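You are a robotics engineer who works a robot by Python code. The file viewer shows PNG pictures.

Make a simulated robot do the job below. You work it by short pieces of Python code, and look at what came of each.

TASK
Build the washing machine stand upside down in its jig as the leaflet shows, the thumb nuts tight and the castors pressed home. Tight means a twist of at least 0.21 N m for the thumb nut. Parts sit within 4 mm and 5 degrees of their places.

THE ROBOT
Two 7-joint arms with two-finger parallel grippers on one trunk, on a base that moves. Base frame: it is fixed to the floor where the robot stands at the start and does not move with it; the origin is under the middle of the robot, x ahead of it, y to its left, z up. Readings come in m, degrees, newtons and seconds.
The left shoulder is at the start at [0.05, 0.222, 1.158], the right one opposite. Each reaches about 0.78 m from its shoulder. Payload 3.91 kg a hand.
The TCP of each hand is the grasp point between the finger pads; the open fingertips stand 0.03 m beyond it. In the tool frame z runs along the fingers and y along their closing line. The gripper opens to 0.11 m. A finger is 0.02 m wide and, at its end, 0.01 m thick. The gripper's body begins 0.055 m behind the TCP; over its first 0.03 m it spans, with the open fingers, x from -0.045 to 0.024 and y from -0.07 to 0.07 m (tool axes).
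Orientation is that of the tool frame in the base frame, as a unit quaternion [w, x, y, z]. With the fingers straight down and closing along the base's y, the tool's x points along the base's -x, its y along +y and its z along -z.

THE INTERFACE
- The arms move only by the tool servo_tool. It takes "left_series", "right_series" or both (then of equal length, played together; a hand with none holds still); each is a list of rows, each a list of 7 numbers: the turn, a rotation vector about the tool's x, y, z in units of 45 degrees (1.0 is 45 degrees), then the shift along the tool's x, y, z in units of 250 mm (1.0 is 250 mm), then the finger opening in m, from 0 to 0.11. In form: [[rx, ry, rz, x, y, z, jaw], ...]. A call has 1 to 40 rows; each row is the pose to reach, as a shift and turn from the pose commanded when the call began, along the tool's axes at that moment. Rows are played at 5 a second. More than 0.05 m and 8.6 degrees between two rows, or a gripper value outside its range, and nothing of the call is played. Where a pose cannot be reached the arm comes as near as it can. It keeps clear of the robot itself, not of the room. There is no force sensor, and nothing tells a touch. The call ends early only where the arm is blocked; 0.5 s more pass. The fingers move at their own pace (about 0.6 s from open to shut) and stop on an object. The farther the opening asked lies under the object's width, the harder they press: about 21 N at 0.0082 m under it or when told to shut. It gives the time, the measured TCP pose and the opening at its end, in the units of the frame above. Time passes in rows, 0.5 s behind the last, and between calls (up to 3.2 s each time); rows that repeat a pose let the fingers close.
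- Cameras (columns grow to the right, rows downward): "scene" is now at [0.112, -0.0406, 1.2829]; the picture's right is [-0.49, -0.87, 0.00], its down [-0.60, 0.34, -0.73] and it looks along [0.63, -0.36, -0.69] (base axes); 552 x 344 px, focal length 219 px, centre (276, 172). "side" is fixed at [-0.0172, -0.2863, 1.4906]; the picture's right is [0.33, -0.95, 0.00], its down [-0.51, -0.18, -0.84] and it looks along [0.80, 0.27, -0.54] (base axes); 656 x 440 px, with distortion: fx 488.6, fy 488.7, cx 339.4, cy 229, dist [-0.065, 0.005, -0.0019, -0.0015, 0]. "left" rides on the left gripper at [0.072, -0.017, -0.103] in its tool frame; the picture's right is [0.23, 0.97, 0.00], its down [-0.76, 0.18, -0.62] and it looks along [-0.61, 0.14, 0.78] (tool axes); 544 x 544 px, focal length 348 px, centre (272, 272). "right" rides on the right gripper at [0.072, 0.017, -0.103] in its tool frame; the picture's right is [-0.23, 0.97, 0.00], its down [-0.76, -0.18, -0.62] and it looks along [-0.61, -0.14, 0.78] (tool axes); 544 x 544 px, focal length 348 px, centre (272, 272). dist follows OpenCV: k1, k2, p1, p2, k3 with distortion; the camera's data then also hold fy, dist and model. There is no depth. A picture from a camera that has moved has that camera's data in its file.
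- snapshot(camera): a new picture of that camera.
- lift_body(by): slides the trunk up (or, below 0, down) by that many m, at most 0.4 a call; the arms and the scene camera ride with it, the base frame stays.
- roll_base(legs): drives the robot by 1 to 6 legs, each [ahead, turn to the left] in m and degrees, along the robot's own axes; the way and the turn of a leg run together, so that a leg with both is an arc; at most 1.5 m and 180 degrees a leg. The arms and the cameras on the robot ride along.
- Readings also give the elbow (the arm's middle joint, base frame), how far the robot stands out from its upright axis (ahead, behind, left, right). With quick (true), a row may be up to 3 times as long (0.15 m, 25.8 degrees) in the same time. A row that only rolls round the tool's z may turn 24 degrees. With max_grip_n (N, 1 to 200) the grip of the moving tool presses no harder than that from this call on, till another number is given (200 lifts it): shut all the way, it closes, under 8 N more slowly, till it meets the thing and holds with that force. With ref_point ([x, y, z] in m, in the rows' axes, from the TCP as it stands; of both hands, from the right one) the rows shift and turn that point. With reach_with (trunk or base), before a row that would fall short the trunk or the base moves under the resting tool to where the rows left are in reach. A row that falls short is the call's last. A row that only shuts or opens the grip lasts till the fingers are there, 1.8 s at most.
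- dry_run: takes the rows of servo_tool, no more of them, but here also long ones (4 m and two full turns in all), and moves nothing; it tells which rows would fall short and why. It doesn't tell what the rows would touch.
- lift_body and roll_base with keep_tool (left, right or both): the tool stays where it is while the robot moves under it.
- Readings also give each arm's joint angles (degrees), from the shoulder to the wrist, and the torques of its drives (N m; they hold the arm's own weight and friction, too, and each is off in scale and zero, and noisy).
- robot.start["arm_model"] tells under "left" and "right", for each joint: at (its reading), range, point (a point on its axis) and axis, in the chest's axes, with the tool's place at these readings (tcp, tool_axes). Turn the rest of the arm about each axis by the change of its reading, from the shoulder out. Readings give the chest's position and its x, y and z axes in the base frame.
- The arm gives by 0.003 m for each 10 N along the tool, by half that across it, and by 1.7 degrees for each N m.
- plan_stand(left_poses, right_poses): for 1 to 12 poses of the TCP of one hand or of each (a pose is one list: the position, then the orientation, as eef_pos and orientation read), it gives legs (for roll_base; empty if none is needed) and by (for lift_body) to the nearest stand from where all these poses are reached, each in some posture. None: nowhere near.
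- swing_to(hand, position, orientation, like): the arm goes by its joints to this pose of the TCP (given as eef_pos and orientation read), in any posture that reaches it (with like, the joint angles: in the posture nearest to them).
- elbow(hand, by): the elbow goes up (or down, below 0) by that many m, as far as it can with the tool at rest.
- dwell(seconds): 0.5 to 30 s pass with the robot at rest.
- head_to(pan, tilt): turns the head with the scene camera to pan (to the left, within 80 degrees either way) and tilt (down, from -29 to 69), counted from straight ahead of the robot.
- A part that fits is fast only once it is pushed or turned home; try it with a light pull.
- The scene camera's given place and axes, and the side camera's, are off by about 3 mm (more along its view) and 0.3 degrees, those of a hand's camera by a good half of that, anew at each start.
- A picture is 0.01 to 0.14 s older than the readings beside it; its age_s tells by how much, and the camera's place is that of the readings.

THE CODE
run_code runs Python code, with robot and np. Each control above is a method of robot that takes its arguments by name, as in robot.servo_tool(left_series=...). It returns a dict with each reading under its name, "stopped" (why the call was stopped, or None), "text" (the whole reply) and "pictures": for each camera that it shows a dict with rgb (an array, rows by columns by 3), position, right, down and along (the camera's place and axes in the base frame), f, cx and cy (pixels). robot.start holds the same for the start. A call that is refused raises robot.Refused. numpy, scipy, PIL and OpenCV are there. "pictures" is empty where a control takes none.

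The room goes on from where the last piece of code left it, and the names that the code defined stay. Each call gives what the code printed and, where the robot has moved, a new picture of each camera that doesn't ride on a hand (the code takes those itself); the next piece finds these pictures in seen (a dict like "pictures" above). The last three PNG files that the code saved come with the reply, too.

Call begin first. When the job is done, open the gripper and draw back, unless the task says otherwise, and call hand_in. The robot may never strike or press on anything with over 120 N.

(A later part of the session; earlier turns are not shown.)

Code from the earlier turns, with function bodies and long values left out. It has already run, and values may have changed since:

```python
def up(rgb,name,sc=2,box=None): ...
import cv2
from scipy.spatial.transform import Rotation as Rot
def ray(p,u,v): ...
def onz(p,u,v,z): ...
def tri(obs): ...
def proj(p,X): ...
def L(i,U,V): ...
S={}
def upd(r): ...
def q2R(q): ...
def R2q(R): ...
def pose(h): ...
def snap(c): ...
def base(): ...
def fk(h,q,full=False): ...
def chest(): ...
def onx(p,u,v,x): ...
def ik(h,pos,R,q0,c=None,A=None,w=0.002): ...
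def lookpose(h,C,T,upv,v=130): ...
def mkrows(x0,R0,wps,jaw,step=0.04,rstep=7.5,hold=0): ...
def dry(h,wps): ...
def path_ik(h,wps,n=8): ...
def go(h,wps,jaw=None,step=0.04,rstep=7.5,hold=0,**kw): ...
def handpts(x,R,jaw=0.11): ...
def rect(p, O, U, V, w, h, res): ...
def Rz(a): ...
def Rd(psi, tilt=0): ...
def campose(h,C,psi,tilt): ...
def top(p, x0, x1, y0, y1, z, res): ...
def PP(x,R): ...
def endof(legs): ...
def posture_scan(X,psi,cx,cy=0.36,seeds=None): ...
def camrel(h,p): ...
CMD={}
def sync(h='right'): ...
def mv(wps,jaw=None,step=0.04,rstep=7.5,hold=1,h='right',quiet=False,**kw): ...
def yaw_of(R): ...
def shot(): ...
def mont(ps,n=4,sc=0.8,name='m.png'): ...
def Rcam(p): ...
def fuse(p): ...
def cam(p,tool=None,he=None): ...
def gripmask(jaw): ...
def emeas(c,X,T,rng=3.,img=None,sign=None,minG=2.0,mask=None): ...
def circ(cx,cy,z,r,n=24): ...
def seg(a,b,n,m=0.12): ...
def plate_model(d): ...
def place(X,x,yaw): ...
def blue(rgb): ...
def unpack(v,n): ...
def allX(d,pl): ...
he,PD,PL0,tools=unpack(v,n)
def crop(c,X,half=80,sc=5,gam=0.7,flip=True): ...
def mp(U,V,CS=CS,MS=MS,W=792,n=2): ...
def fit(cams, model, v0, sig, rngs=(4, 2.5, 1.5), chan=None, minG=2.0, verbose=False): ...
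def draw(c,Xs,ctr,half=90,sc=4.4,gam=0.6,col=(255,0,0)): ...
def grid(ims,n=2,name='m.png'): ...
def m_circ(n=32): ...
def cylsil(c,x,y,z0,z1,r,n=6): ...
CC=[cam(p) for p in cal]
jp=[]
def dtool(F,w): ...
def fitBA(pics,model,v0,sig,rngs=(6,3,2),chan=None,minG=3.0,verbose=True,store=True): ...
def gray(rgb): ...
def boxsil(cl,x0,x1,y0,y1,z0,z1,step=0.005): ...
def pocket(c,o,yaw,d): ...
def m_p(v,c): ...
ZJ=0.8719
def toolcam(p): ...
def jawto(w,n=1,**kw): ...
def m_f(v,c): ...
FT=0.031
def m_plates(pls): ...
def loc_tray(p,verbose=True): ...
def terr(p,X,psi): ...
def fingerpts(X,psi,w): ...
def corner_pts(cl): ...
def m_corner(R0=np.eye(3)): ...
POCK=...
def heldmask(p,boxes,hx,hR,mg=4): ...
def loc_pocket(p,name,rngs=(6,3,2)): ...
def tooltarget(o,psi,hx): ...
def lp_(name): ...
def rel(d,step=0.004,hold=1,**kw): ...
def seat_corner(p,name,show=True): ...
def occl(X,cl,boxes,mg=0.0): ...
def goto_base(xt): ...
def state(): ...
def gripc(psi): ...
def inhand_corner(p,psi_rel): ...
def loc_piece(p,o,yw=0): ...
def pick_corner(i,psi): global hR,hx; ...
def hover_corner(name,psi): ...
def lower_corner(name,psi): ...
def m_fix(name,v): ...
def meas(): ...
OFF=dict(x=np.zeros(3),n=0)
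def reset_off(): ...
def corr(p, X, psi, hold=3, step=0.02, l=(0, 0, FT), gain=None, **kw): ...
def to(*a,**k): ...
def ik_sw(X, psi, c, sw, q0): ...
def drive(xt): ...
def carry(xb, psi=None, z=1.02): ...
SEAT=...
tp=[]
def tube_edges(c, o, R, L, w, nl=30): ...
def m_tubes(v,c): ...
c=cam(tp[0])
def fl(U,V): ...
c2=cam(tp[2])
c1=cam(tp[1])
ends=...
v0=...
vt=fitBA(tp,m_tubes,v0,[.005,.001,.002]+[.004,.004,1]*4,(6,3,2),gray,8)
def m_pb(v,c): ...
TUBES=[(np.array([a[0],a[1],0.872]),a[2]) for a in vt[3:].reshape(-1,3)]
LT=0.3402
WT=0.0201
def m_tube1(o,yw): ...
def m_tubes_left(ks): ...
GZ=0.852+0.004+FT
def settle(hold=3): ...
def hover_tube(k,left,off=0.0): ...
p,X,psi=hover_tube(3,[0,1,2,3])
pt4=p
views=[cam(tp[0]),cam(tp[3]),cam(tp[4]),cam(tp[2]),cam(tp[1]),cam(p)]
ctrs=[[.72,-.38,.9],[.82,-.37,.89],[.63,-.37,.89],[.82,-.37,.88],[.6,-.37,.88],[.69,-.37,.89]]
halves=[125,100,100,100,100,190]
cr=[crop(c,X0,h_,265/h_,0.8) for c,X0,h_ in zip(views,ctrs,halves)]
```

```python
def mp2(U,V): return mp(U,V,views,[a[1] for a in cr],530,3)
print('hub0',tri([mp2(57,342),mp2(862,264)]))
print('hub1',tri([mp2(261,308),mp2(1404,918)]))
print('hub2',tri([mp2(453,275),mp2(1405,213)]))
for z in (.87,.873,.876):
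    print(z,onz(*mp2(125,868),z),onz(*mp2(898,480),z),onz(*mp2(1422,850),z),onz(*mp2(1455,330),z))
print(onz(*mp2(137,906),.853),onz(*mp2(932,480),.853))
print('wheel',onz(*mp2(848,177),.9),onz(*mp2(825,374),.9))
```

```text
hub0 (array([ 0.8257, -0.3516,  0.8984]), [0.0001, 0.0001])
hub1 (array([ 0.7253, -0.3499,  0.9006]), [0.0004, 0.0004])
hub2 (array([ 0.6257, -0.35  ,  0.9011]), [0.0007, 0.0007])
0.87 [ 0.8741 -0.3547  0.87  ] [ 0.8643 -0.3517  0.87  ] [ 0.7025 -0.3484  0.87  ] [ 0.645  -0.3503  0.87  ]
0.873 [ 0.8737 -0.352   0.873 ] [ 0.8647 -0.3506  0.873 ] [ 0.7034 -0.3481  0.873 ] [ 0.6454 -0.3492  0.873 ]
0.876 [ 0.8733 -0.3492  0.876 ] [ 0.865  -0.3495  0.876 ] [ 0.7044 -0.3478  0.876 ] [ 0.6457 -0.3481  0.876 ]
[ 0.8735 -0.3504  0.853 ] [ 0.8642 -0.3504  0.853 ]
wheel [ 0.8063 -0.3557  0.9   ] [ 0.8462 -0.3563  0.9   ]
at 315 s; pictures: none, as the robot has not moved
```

```python
GZ=0.853+0.0045+FT
def inhand_tube(p):
    c=dict(toolcam(p)); m=np.ones((544,544),np.uint8); cv2.fillConvexPoly(m,np.array([[0,346],[544,266],[544,544],[0,544]]),0); m[:4]=0; c['mask']=m
    def f(v,c):
        R=Rz(v[2])@Rot.from_euler('y',v[3],degrees=True).as_matrix(); o=np.array([0,v[0],v[1]])
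        # tool frame: z down. far top edge (-y), near top edge (+y), near bottom edge
        A,TA=seg([.018,-.010,0.0012],[.075,-.010,0.0012],25,0); A2,TA2=seg([-.045,-.010,0.0012],[-.015,-.010,0.0012],10,0)
        B,TB=seg([.028,.010,0.018],[.075,.010,0.018],25,0)
        X=np.vstack([A,A2,B])@R.T+o; T=np.vstack([TA,TA2,TB])@R.T
        return X,T,np.ones(len(X),bool),None
    v=fit([c],f,[0,GZ-.872,0,0],[.001,.001,.5,.3],(5,3,2),gray,4,True); return v,f,c
def grab_tube(p,X,psi,left):
    X=np.array([X[0],X[1],GZ]); jawto(0.026)
    corr(p,X+[0,0,.010],psi,step=.006)
    p=shot(); fitBA([p],m_tubes_left(left),[],[],(5,3,2),gray,8); e=terr(p,X+[0,0,.010],psi); print(e)
    assert np.abs(e[0]).max()<2.2
    corr(p,X,psi,step=.005)
    p=shot(); fitBA([p],m_tubes_left(left),[],[],(5,3,2),gray,8); e=terr(p,X,psi); print('at grip',e)
    jawto(0.0,3); print('width',S['right_width']); assert 0.016<S['right_width']<0.022
    rel([0,0,.03],step=.008,hold=0); rel([0,0,.09],step=.02,hold=2)
    q=shot(); v,f,c=inhand_tube(q); print('in hand',v,S['right_width'],S['right_joint torques'])
    grid([draw(c,f(v,c)[0],[0.02,0,.02],170,2.5)],1)
    return e[0]*1e-3,v
eg,vh=grab_tube(pt4,X,psi,[0,1,2,3])
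```

```text
n 56 med px 0.086 max dpose 0.5
(array([ 0.07,  0.13, -0.1 ]), array([-0.21, -0.09, -0.16]))
n 43 med px 0.063 max dpose 1.4
at grip (array([ 0.66,  0.05, -0.32]), array([-0.19, -0.05, -0.14]))
width 0.0195
n 56 med px 0.02
in hand [ 0.0001  0.016  -0.127   0.0521] 0.0195 [4.23, 14.76, 5.65, 0.46, 0.05, -0.1, -0.05]
at 322 s; pictures: scene, side, m.png
```

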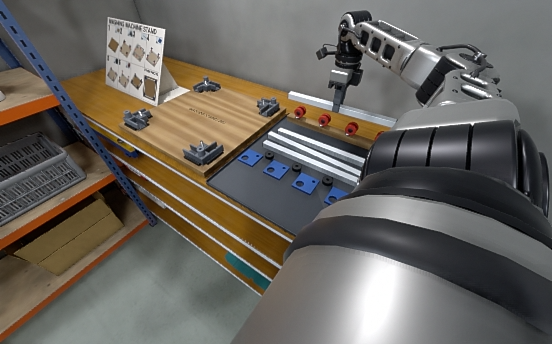

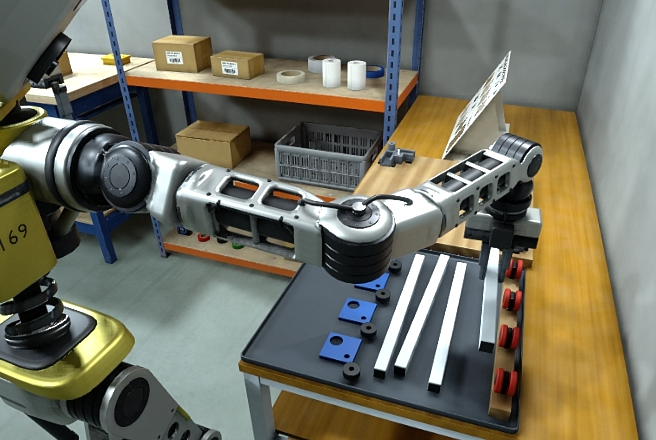

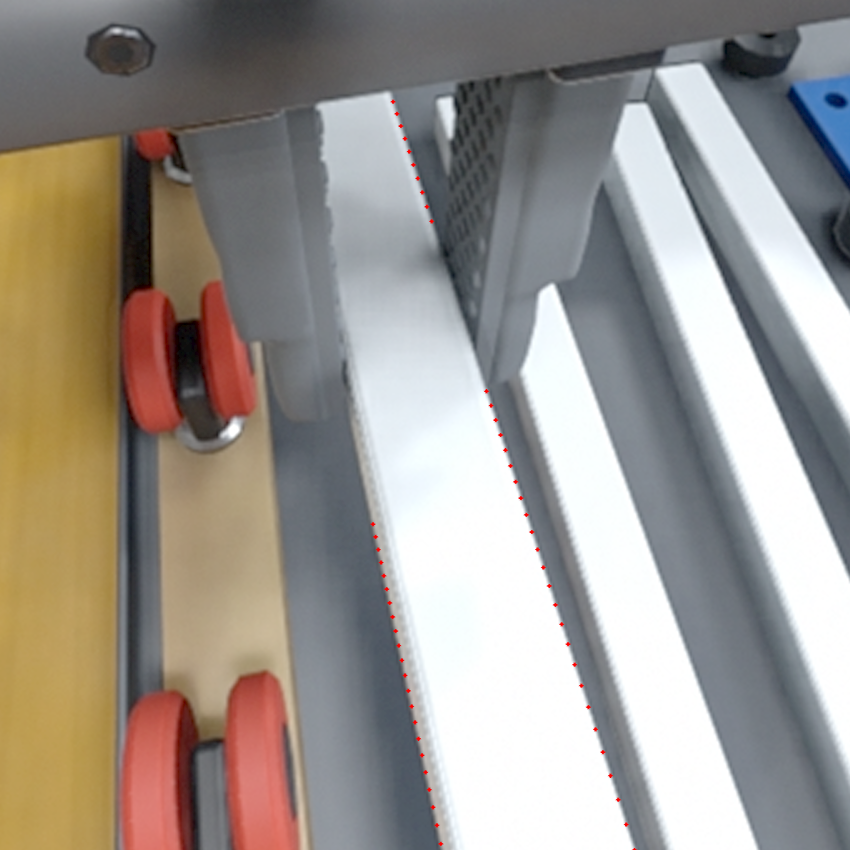

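```python
JC=np.array([1.1387,-0.1798,ZJ])
def board(e,c,dz=0.0):
    cs=[(e,e),(-e,e),(-e,-e),(e,-e)];Xs=[];Ts=[];V=[]
    for i in range(4):
        X,T=seg([*cs[i],dz],[*cs[(i+1)%4],dz],90,0.01); X=X+JC; N=np.stack([T[:,1],-T[:,0],T[:,2]],1)
        Xs.append(X);Ts.append(T);V.append((N*(X-c['position'])).sum(1)>0.005)
    return np.vstack(Xs),np.vstack(Ts),np.concatenate(V),None
vb=fit([cam(q) for q in jp],lambda v,c:board(v[0],c,v[1]),[.228,0],[.003,.0005],(6,3,2),None,4,True); print(vb)
EB=vb
def tubemask(p): return heldmask(p,[(-.1,.12,-.0105,.0105,0.015,0.037)],np.zeros(3),np.eye(3),5)
def loc_board(p):
    p['mask']=tubemask(p); fitBA([p],lambda v,c:board(EB[0],c,EB[1]),[],[],(5,3,2),None,4); return p
def seatpos(n): return POCK[n][0]+SEAT[n][:3]
def tube_target(a,b,psi,eg,vh,off=0.0):
    A,B=seatpos(a),seatpos(b); mid=(A+B)/2
    d=B-A; ang=np.degrees(np.arctan2(d[1],d[0])); dpsi=(ang-psi+90)%180-90
    ps=psi+dpsi+vh[2]      # tool z is down, so in-hand yaw counts the other way
    # tube centre in the tool frame: picked with tool x along +x world
    cx=-(off+eg[0]); X=mid-Rd(ps)@[cx,vh[0],0]; X[2]=ZJ+0.0253+vh[1]
    return X,ps
carry(0.87,-180)
XT,ps=tube_target('FR','FL',-180,eg,vh); print(XT,ps)
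to(XT+[0,0,.10],ps); state(); to(XT+[0,0,.05],ps); settle()
p=loc_board(shot()); print(terr(p,XT+[0,0,.05],ps))
corr(p,XT+[0,0,.028],ps,step=.01); p=loc_board(shot()); print(terr(p,XT+[0,0,.028],ps))
r_=board(EB[0],cam(p),EB[1]); grid([draw(cam(p),r_[0][r_[2]],XT-[0,0,.02],200,2.2)],1)
```

```text
n 186 med px 0.181
[ 0.2276 -0.0009]
base [0.8701 0.3713 1.2   ]
[ 1.1401 -0.3685  0.9132] -180.14207484190064
q [-30.2, 89.0, 34.3, 43.5, -93.7, 92.0, -46.0] elbow [ 0.95 -0.15  1.19]
n 18 med px 0.13 max dpose 2.1
(array([-1.22,  1.53,  1.19]), array([-0.23,  0.07,  0.29]))
n 19 med px 0.145 max dpose 1.1
(array([ 0.5 , -0.5 , -0.56]), array([-0.21,  0.05,  0.31]))
at 334 s; pictures: scene, side, m.png
```

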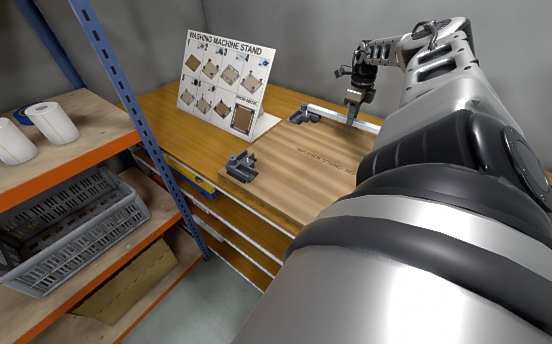

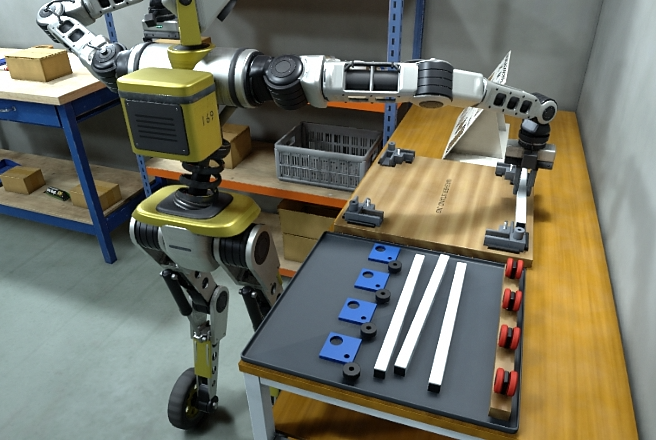

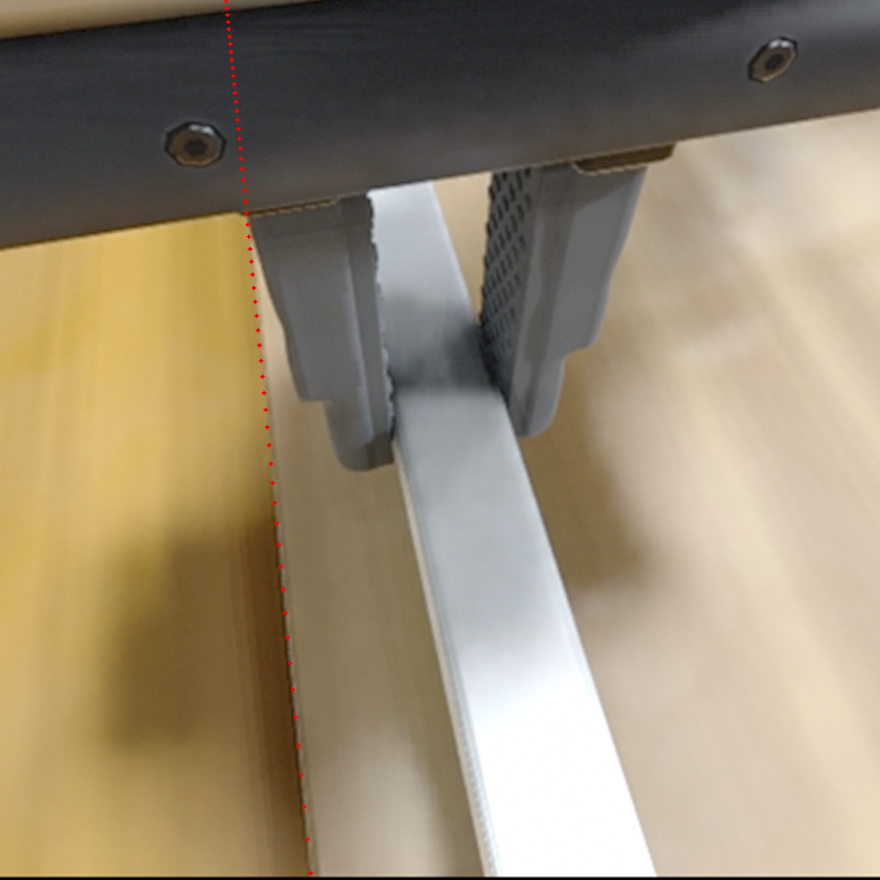

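```python
def align_tube(XT,ps,h=0.028,n=4):
    dyaw=0.; p=loc_board(shot())
    for i in range(n):
        e=terr(p,XT+[0,0,h],ps)
        if abs(e[1][2])<0.16 and np.abs(e[0][:2]).max()<0.9: break
        x,R=p['tool']; xc,Rc=p['cmd']; OFF['n']+=1; OFF['x']=OFF['x']+max(1/OFF['n'],.4)*((x-xc)-OFF['x'])
        if i>0 or abs(e[1][2])>0.45: dyaw-=0.7*e[1][2]
        Xc=XT+[0,0,h]-OFF['x']
        mv([(Xc+[0,0,.004],Rd(ps+dyaw+1.5)),(Xc,Rd(ps+dyaw))],step=.004,hold=3)
        p=loc_board(shot()); print('  ',terr(p,XT+[0,0,h],ps),dyaw)
    return p
def lower_tube(XT,ps):
    for d,h in ((-.012,.016),(-.008,.008),(-.0085,0)):
        rel([0,0,d],step=.004,hold=2); p=loc_board(shot()); e=terr(p,XT+[0,0,h],ps); print(h,e,S['right_joint torques'])
        if e[0][2]>2.5 or np.abs(e[1]).max()>0.9: print('CAUGHT'); return False
    return True
p=align_tube(XT,ps)
ok=lower_tube(XT,ps)
print(inhand_tube(shot())[0])
```

```text
n 18 med px 0.116 max dpose 1.1
n 19 med px 0.151 max dpose 1.4
   (array([-0.1 ,  0.4 ,  0.82]), array([-0.19,  0.04,  0.33])) 0.0
n 20 med px 0.118 max dpose 0.4
   (array([-0.38, -0.35, -0.89]), array([-0.18,  0.03, -0.09])) -0.23099999999999998
n 20 med px 0.154 max dpose 1.9
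0.016 (array([-0.06,  0.59,  0.49]), array([-0.27, -0.06,  0.04])) [5.39, 8.7, 3.3, -3.19, 0.13, 0.4, 0.01]
n 19 med px 0.124 max dpose 1.8
0.008 (array([-0.58,  0.18, -0.88]), array([-0.13, -0.07, -0.1 ])) [5.11, 8.66, 2.97, -4.2, -0.11, -0.02, 0.04]
n 16 med px 0.326 max dpose 2.6
0 (array([ 0.02, -0.01,  0.64]), array([-0.16, -0.15, -0.05])) [5.11, 7.08, 2.26, -3.65, -0.13, -0.21, 0.04]
n 56 med px 0.04
[ 0.0002  0.0163 -0.1487  0.0072]
at 340 s; pictures: scene, side
```

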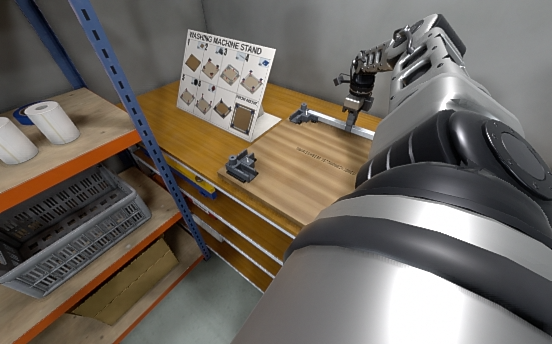

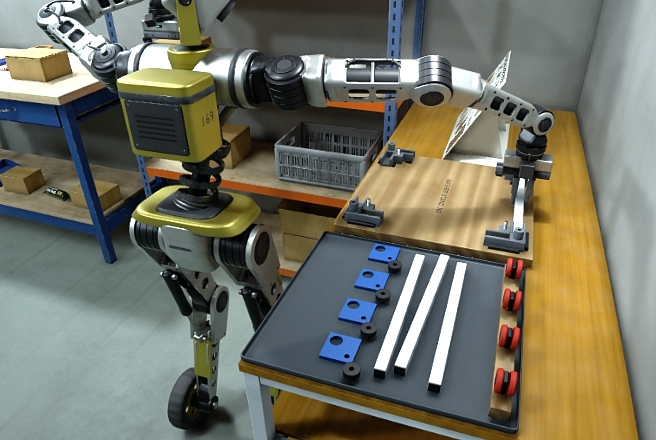

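```python
jawto(0.034,2); rel([0,0,.07],step=.015)
to([0.99,-0.36,0.985],-180,jaw=0.11,hold=3); p=shot(); state()
v_,m=seat_corner(p,'FR'); print(v_)
grid([draw(cam(p),None,[0.98,-0.36,0.89],110,4)],1)
```

```text
q [19.5, 118.3, -81.8, 66.3, -31.9, 57.8, -66.0] elbow [ 0.89 -0.12  1.32]
n 97 med px 0.204 max dpose 0.8
[-0.     -0.0004  0.0002  0.8048]
at 344 s; pictures: scene, side, m.png
```

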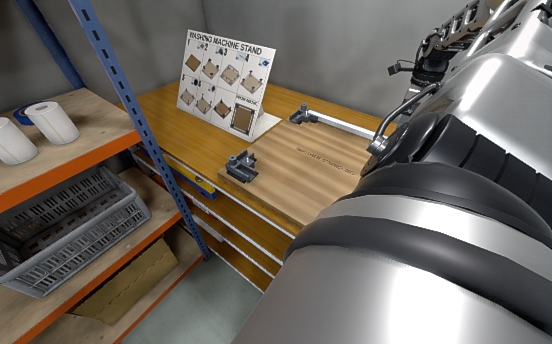

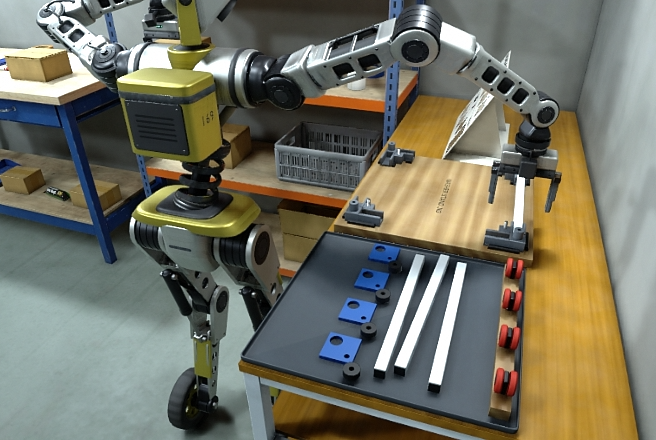

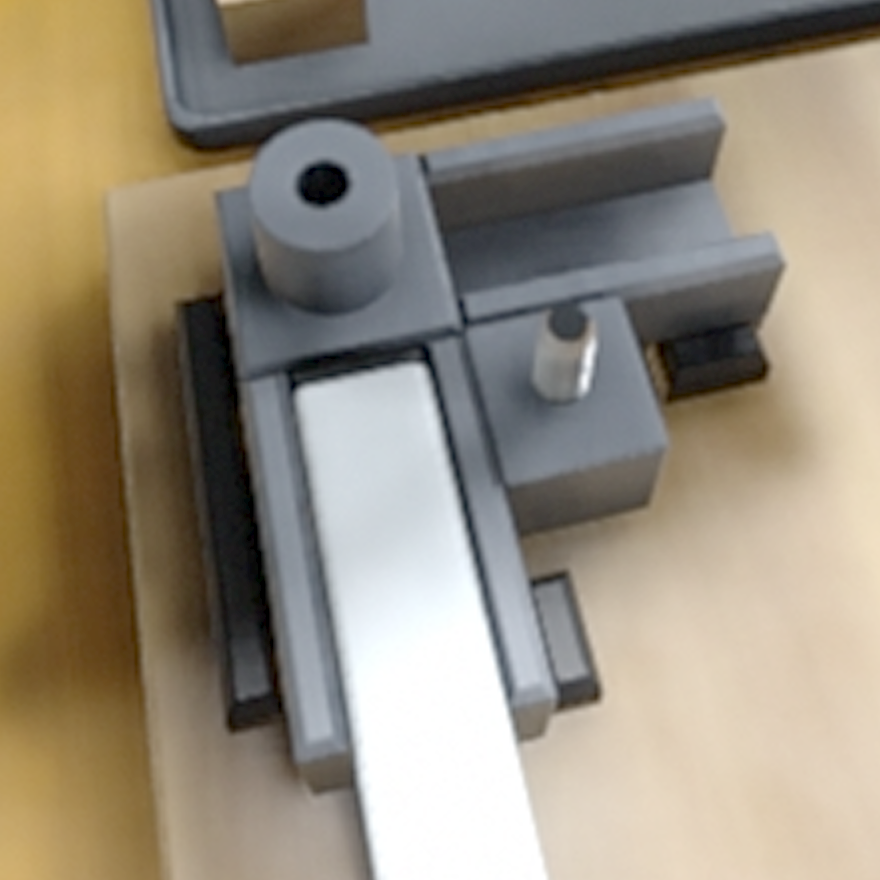

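```python
SEAT['FR']=np.array([.0003,.0003,0,.4])
carry(0.40,-180); state()
p,X,psi=hover_tube(2,[0,1,2])
eg,vh=grab_tube(p,X,psi,[0,1,2])
```

```text
base [ 0.401   0.3755 -0.6   ]
q [-8.2, 132.1, -41.1, 94.4, -36.9, 50.0, -28.3] elbow [ 0.49 -0.08  1.38]
q [-21.2, 114.6, -32.9, 77.4, -43.3, 48.7, -34.3] elbow [ 0.51 -0.13  1.3 ]
n 71 med px 0.095 max dpose 1.2
(array([-1.53,  0.46,  0.27]), array([ 0.1 , -0.06, -0.09]))
n 66 med px 0.091 max dpose 0.8
(array([0.01, 0.33, 0.22]), array([ 0.02, -0.03, -0.05]))
n 53 med px 0.045 max dpose 1.0
(array([ 0.79, -0.99, -0.76]), array([ 0.06, -0.04, -0.1 ]))
n 49 med px 0.062 max dpose 0.8
at grip (array([ 0.71, -0.06, -0.02]), array([-0.  , -0.01, -0.1 ]))
width 0.0196
n 56 med px 0.07
in hand [ 0.0001  0.0161 -0.0319 -0.0378] 0.0196 [5.2, 13.68, 3.48, -4.79, -0.09, -0.06, 0.01]
at 364 s; pictures: scene, side, m.png
```

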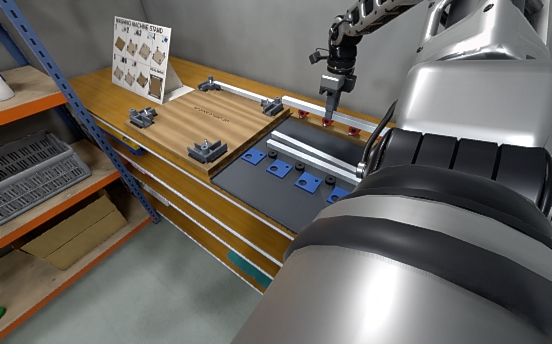

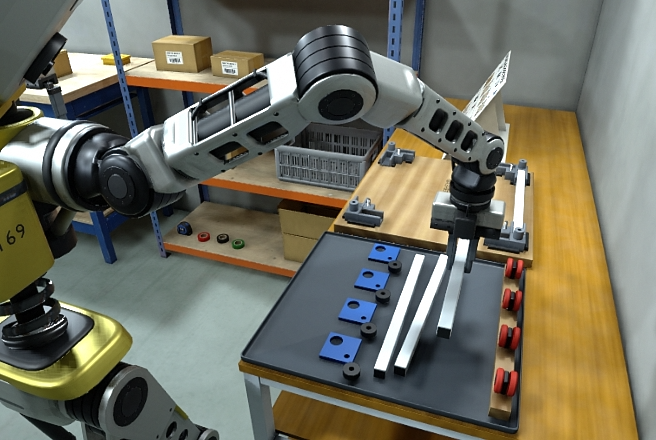

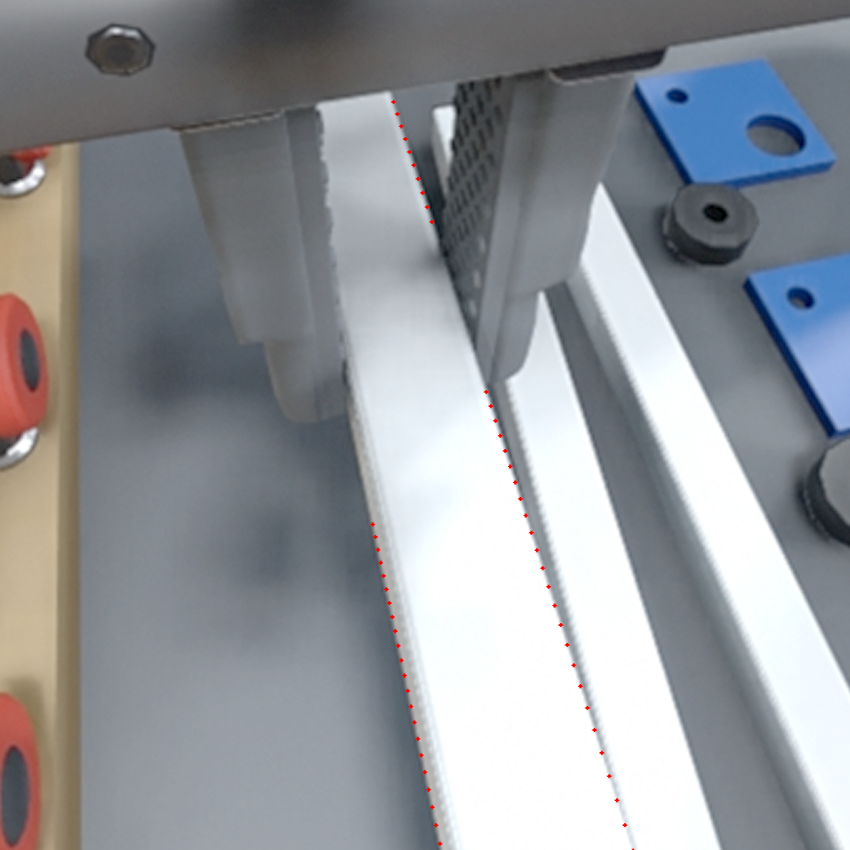

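```python
assert 0.016<S['right_width']<0.022
carry(0.62,-180)
to([0.93,-0.18,1.02],-270)
XT,ps=tube_target('NR','FR',-270,eg,vh); print(XT,ps)
to(XT+[0,0,.06],ps); state(); to(XT+[0,0,.028],ps,step=.01); settle()
p=align_tube(XT,ps); print(terr(p,XT+[0,0,.028],ps))
r_=board(EB[0],cam(p),EB[1]); grid([draw(cam(p),r_[0][r_[2]],XT-[0,0,.02],200,2.2)],1)
```

```text
base [ 0.6198  0.3724 -0.5   ]
[ 0.9487 -0.1807  0.9133] -269.9110049813098
q [-25.9, 132.0, -29.5, 91.9, -32.5, 43.3, 63.1] elbow [ 0.76 -0.08  1.36]
n 19 med px 0.158 max dpose 1.6
n 19 med px 0.208 max dpose 0.5
   (array([-0.55,  0.32, -0.37]), array([-0.04,  0.1 , -0.08])) 0.0
(array([-0.55,  0.32, -0.37]), array([-0.04,  0.1 , -0.08]))
at 375 s; pictures: scene, side, m.png
```

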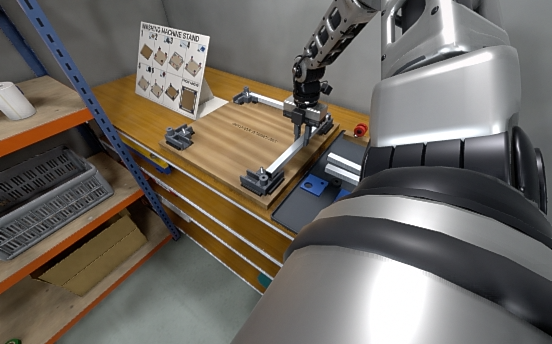

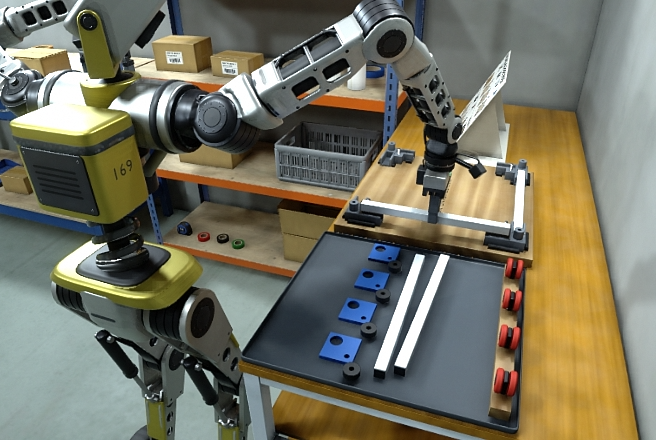

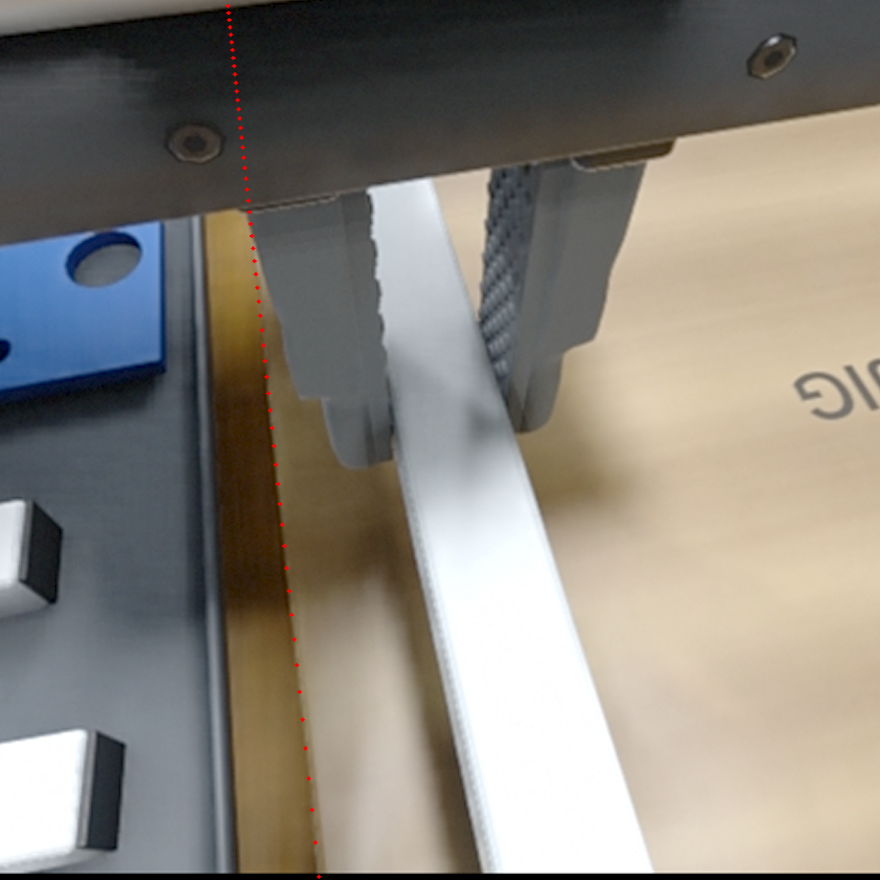

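```python
ok=lower_tube(XT,ps)
assert ok
jawto(0.034,2); rel([0,0,.07],step=.015)
carry(0.40,-180); state()
p,X,psi=hover_tube(1,[0,1],off=-0.018)
eg,vh=grab_tube(p,X,psi,[0,1])
```

```text
n 19 med px 0.172 max dpose 0.8
0.016 (array([-0.27,  1.23,  0.24]), array([-0.03, -0.02, -0.13])) [7.47, 9.45, 1.78, -3.41, -0.14, 0.4, -0.09]
n 18 med px 0.087 max dpose 0.4
0.008 (array([-0.8 ,  2.45, -0.48]), array([-0.04, -0.02, -0.2 ])) [6.97, 10.03, 1.3, -3.14, -0.22, 0.27, -0.05]
n 17 med px 0.152 max dpose 0.5
0 (array([-0.71,  1.54,  1.91]), array([-0.06, -0.04, -0.06])) [6.34, 8.69, 0.62, -2.33, -0.2, 0.61, -0.05]
base [ 0.3977  0.3769 -0.4   ]
q [1.1, 121.4, -34.4, 93.0, -55.5, 60.4, -16.9] elbow [ 0.46 -0.11  1.34]
q [-5.5, 111.7, -36.7, 90.4, -62.2, 50.8, -12.9] elbow [ 0.46 -0.13  1.3 ]
n 47 med px 0.059 max dpose 1.2
(array([ 0.21, -0.73,  0.4 ]), array([-0.11,  0.01, -0.1 ]))
n 43 med px 0.086 max dpose 1.5
(array([0.44, 0.38, 1.21]), array([-0.04,  0.02, -0.13]))
n 38 med px 0.033 max dpose 0.8
(array([-0.8 ,  0.13, -0.5 ]), array([-0.05, -0.02, -0.16]))
n 34 med px 0.075 max dpose 1.9
at grip (array([-0.54,  0.44, -0.44]), array([-0.04,  0.01, -0.13]))
width 0.0193
n 47 med px 0.071
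in hand [ 0.0001  0.0174 -0.1996 -0.0124] 0.0193 [5.17, 13.14, 4.55, -3.59, 0.01, -0.09, -0.06]
at 399 s; pictures: scene, side, m.png
```

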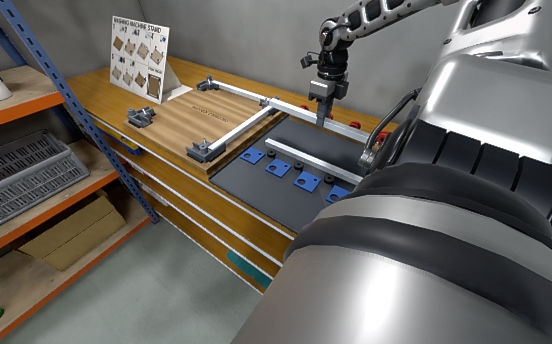

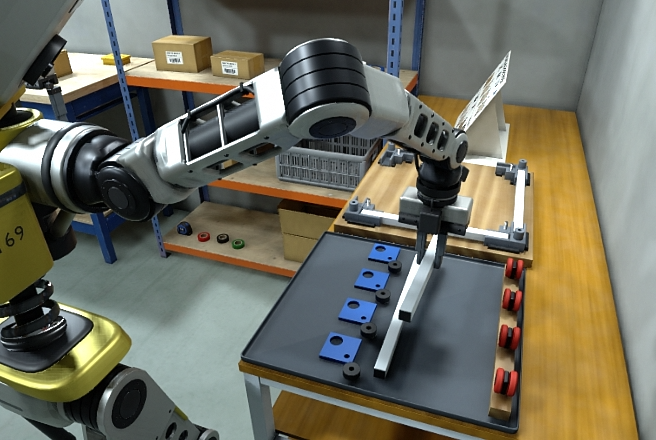

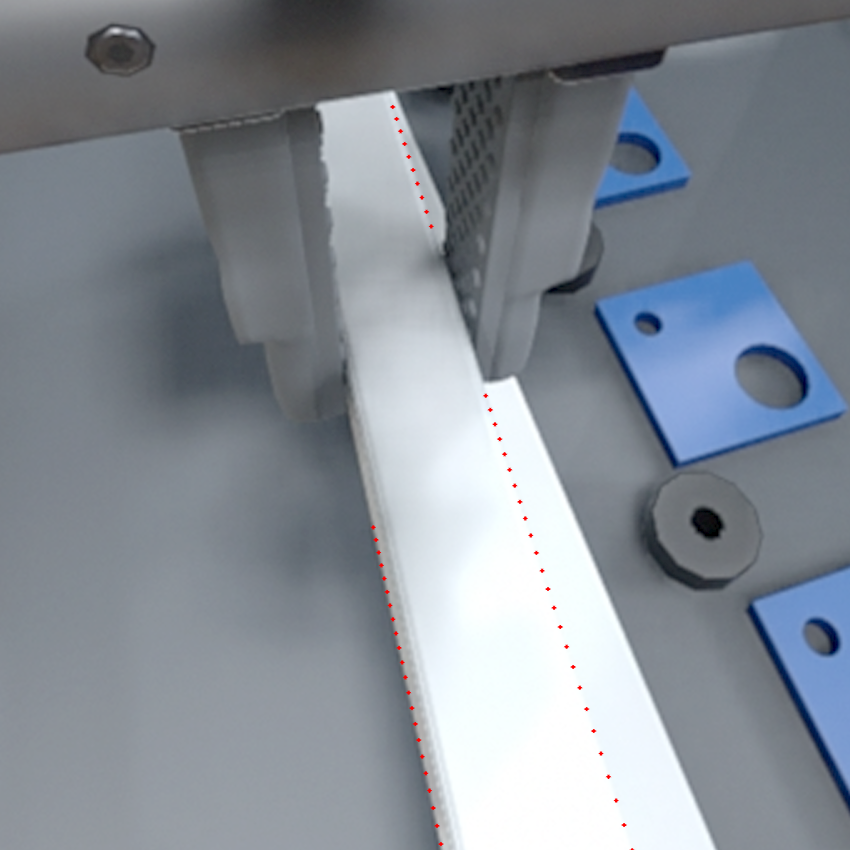

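```python
carry(0.85,-180)
to([1.12,-0.17,1.02],-270)
vh=inhand_tube(shot())[0]; print(vh)
goto_base(0.98)
XT,ps=tube_target('NL','FL',-270,eg,vh,off=-0.018); print(XT,ps)
to([1.27,XT[1],0.98],ps,step=.03); state()
to([XT[0],XT[1],0.98],ps,step=.015); to(XT+[0,0,.028],ps,step=.01); settle(); state()
p=align_tube(XT,ps); print(terr(p,XT+[0,0,.028],ps))
r_=board(EB[0],cam(p),EB[1]); grid([draw(cam(p),r_[0][r_[2]],XT-[0,0,.02],250,1.8)],1)
```

```text
base [0.8446 0.373  1.5   ]
n 56 med px 0.099
[-0.      0.0173 -0.1001 -0.1794]
base [ 0.9774  0.3724 -0.6   ]
[ 1.3293 -0.1607  0.9145] -270.039652518471
q [-15.9, 133.7, -36.9, 103.2, -37.8, 39.5, 67.3] elbow [ 1.09 -0.08  1.38]
q [-34.5, 130.0, -20.6, 91.0, -37.1, 40.4, 70.2] elbow [ 1.15 -0.08  1.34]
n 17 med px 0.234 max dpose 0.3
n 17 med px 0.209 max dpose 1.0
   (array([0.6 , 0.68, 0.13]), array([0.21, 0.  , 0.01])) 0.0
(array([0.6 , 0.68, 0.13]), array([0.21, 0.  , 0.01]))
at 416 s; pictures: scene, side, m.png
```

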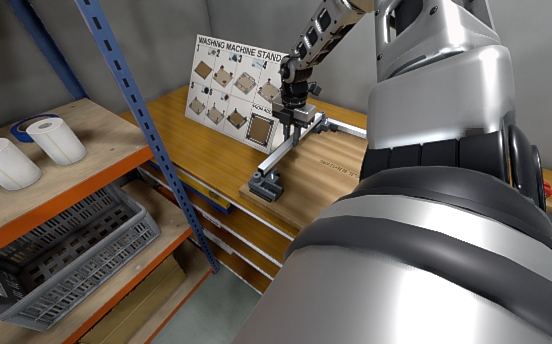

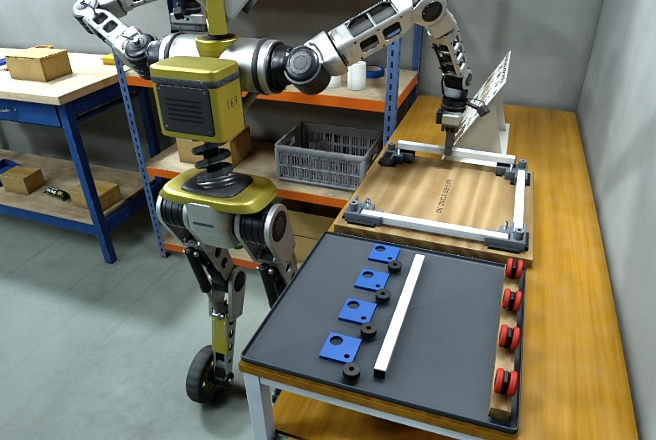

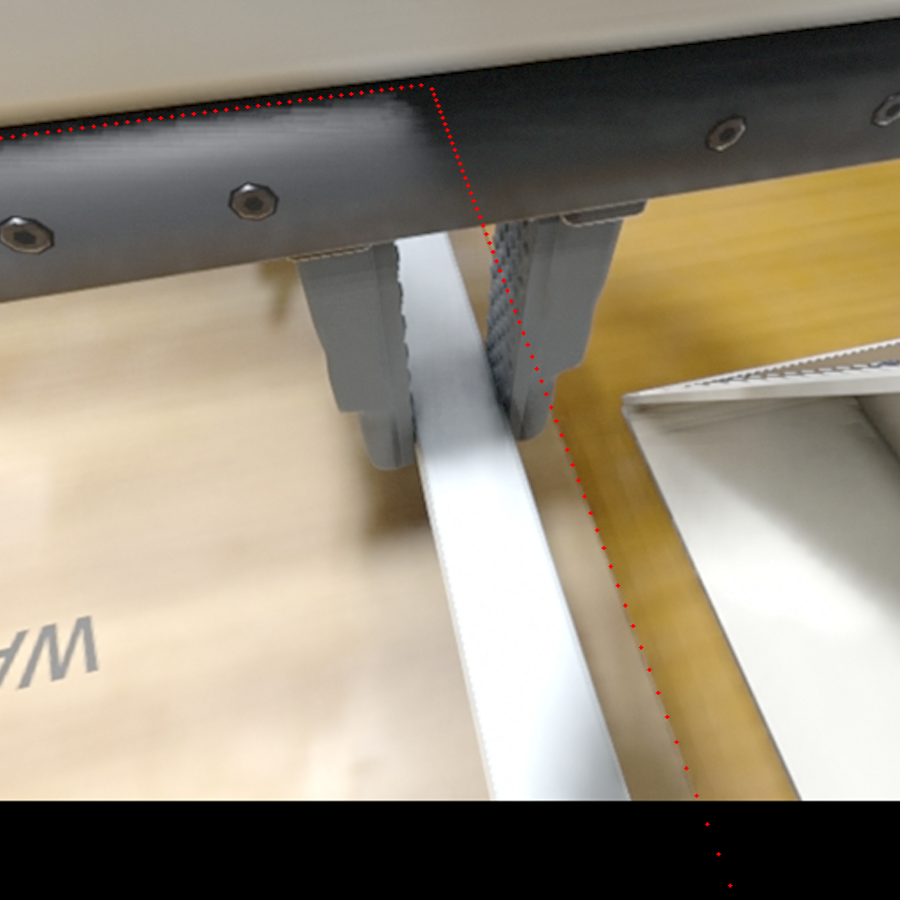

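```python
ok=lower_tube(XT,ps)
assert ok
jawto(0.034,2); rel([0,0,.07],step=.015)
to([1.25,-0.16,1.0],-270)
to([1.27,-0.34,0.99],-270,jaw=0.09,hold=3); pa=shot(); state()
to([1.25,-0.16,1.0],-270,hold=0)
to([1.31,-0.01,0.99],-270,hold=3); pb=shot(); state()
print(seat_corner(pa,'FL')[0],seat_corner(pb,'NL')[0])
grid([draw(cam(pa),None,[1.30,-0.34,0.89],110,3.4),draw(cam(pb),None,[1.31,-0.01,0.89],110,3.4)],2)
```

```text
n 16 med px 0.203 max dpose 0.3
0.016 (array([ 0.15,  0.6 , -0.83]), array([ 0.46, -0.09, -0.07])) [8.12, 9.41, 3.13, -3.0, 0.17, 0.06, -0.06]
n 13 med px 0.151 max dpose 0.7
0.008 (array([0.94, 0.41, 2.45]), array([ 0.23, -0.05,  0.06])) [7.95, 8.42, 3.38, -1.68, 0.38, -0.15, -0.03]
n 17 med px 0.145 max dpose 0.5
0 (array([0.14, 1.1 , 0.18]), array([-0.44,  0.05,  0.03])) [8.7, 8.89, 3.28, -2.1, 0.35, -0.09, -0.01]
q [-32.9, 111.8, -17.9, 50.6, -38.7, 67.4, 42.2] elbow [ 1.1  -0.13  1.27]
q [-19.9, 133.7, -10.3, 120.5, -61.7, 43.8, 111.6] elbow [ 1.11 -0.07  1.38]
n 99 med px 0.25 max dpose 2.4
n 99 med px 0.177 max dpose 1.7
[0.0008 0.0008 0.0004 2.0931] [ 0.0011  0.0015 -0.0001 -0.9256]
at 428 s; pictures: scene, side, m.png
```

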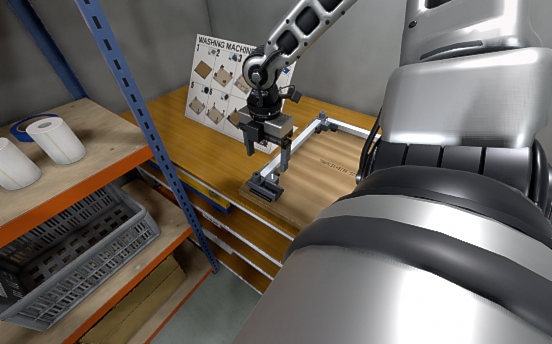

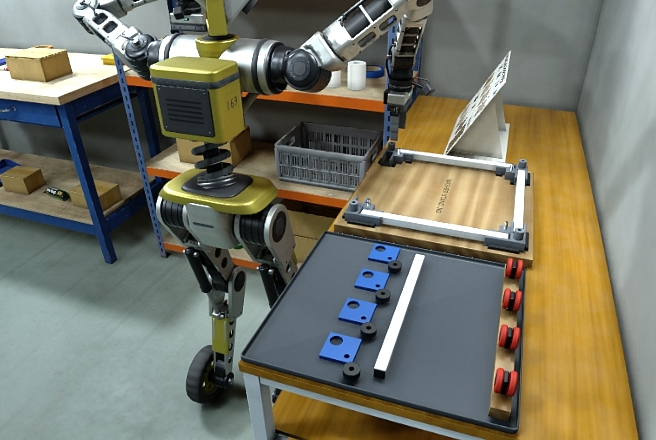

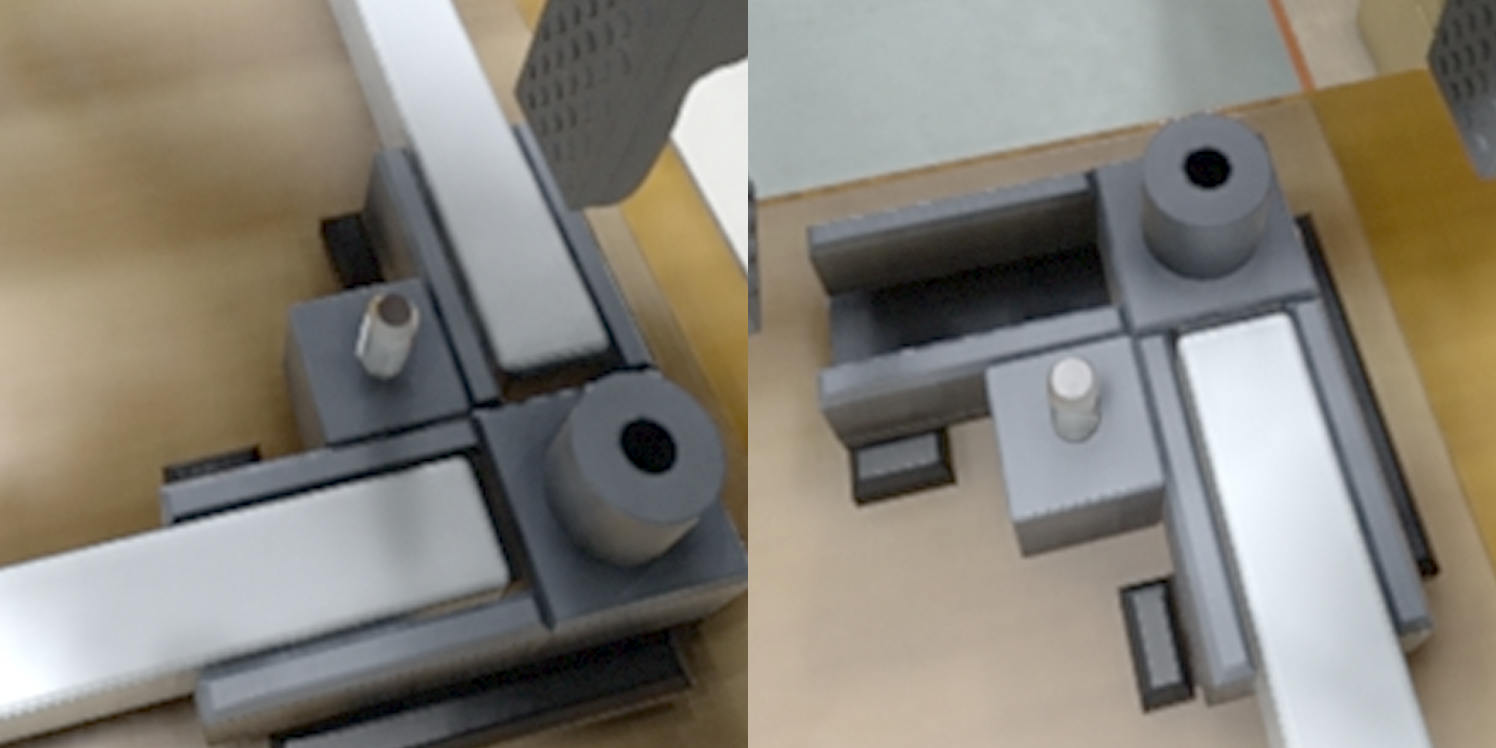

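```python
# local frame: z=0 at the block's top
CBX=[(-.0167,.0167,-.0167,.0167,-.025,0),(-.042,-.0167,-.042,-.0167,-.025,0),(-.009,.009,-.009,.009,0,.0212),(-.0325,-.0255,-.0325,-.0255,0,.0197),
     (-.07,-.0167,.0107,.0167,-.025,-.001),(-.07,-.0167,-.0167,-.0107,-.025,-.001),(.0107,.0167,-.07,-.0167,-.025,-.001),(-.0167,-.0107,-.07,-.0167,-.025,-.001)]
CD=np.array([.0167,.042,0.0,.0152,.0122,0.0,.0212,.011,.00405])
def cedges(cl,d=None,walls=True):
    hb,sb,zb,wo,wi,zw,zboss,rb,rh=CD if d is None else d
    L=[circ(0,0,zboss,rh,16)[:2],circ(0,0,zboss,rb,32)[:2]]
    sg=[([-.014,hb,zb],[.014,hb,zb],8),([-.040,-sb,zb],[-.019,-sb,zb],8)]
    if walls: sg+=[([-.067,y,zw],[-.021,y,zw],10) for y in (wo,wi,-wi,-wo)]
    for a,b,n_ in sg:
        L.append(seg(a,b,n_,0)); L.append(seg([a[1],a[0],a[2]],[b[1],b[0],b[2]],n_,0))
    X=np.vstack([a[0] for a in L]);T=np.vstack([a[1] for a in L])
    vis=~occl(X+[0,0,.0012],cl,CBX,0.0); vis[48:]&=~occl(X[48:],cl,[(-.0125,.0125,-.0125,.0125,.002,.022),(-.0345,-.0235,-.0345,-.0235,.002,.021)])
    return X,T,vis
def m_cd(v,c):
    out=[]
    for x in (0.86,0.76,0.66):
        o=np.array([x,.032,.8772]); X,T,vis=cedges(c['position']-o,v); out.append((X+o,T,vis))
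    return tuple(np.concatenate([a[i] for a in out]) for i in range(3))+(None,)
CD=fit(CC,m_cd,CD,[.0007]*9,(2.5,2,1.5),None,2,True); print(CD*1000)
grid([draw(CC[i],(lambda r:r[0][r[2]])(m_cd(CD,CC[i])),[0.745,0.0,0.88],100,3.8) for i in (9,11,13,15)],2)
```

```text
n 4233 med px 0.252
[17.0399 41.8828 -0.2405 15.5796 11.994   0.4918 21.1531 10.895   4.0277]
at 428 s; pictures: m.png
```

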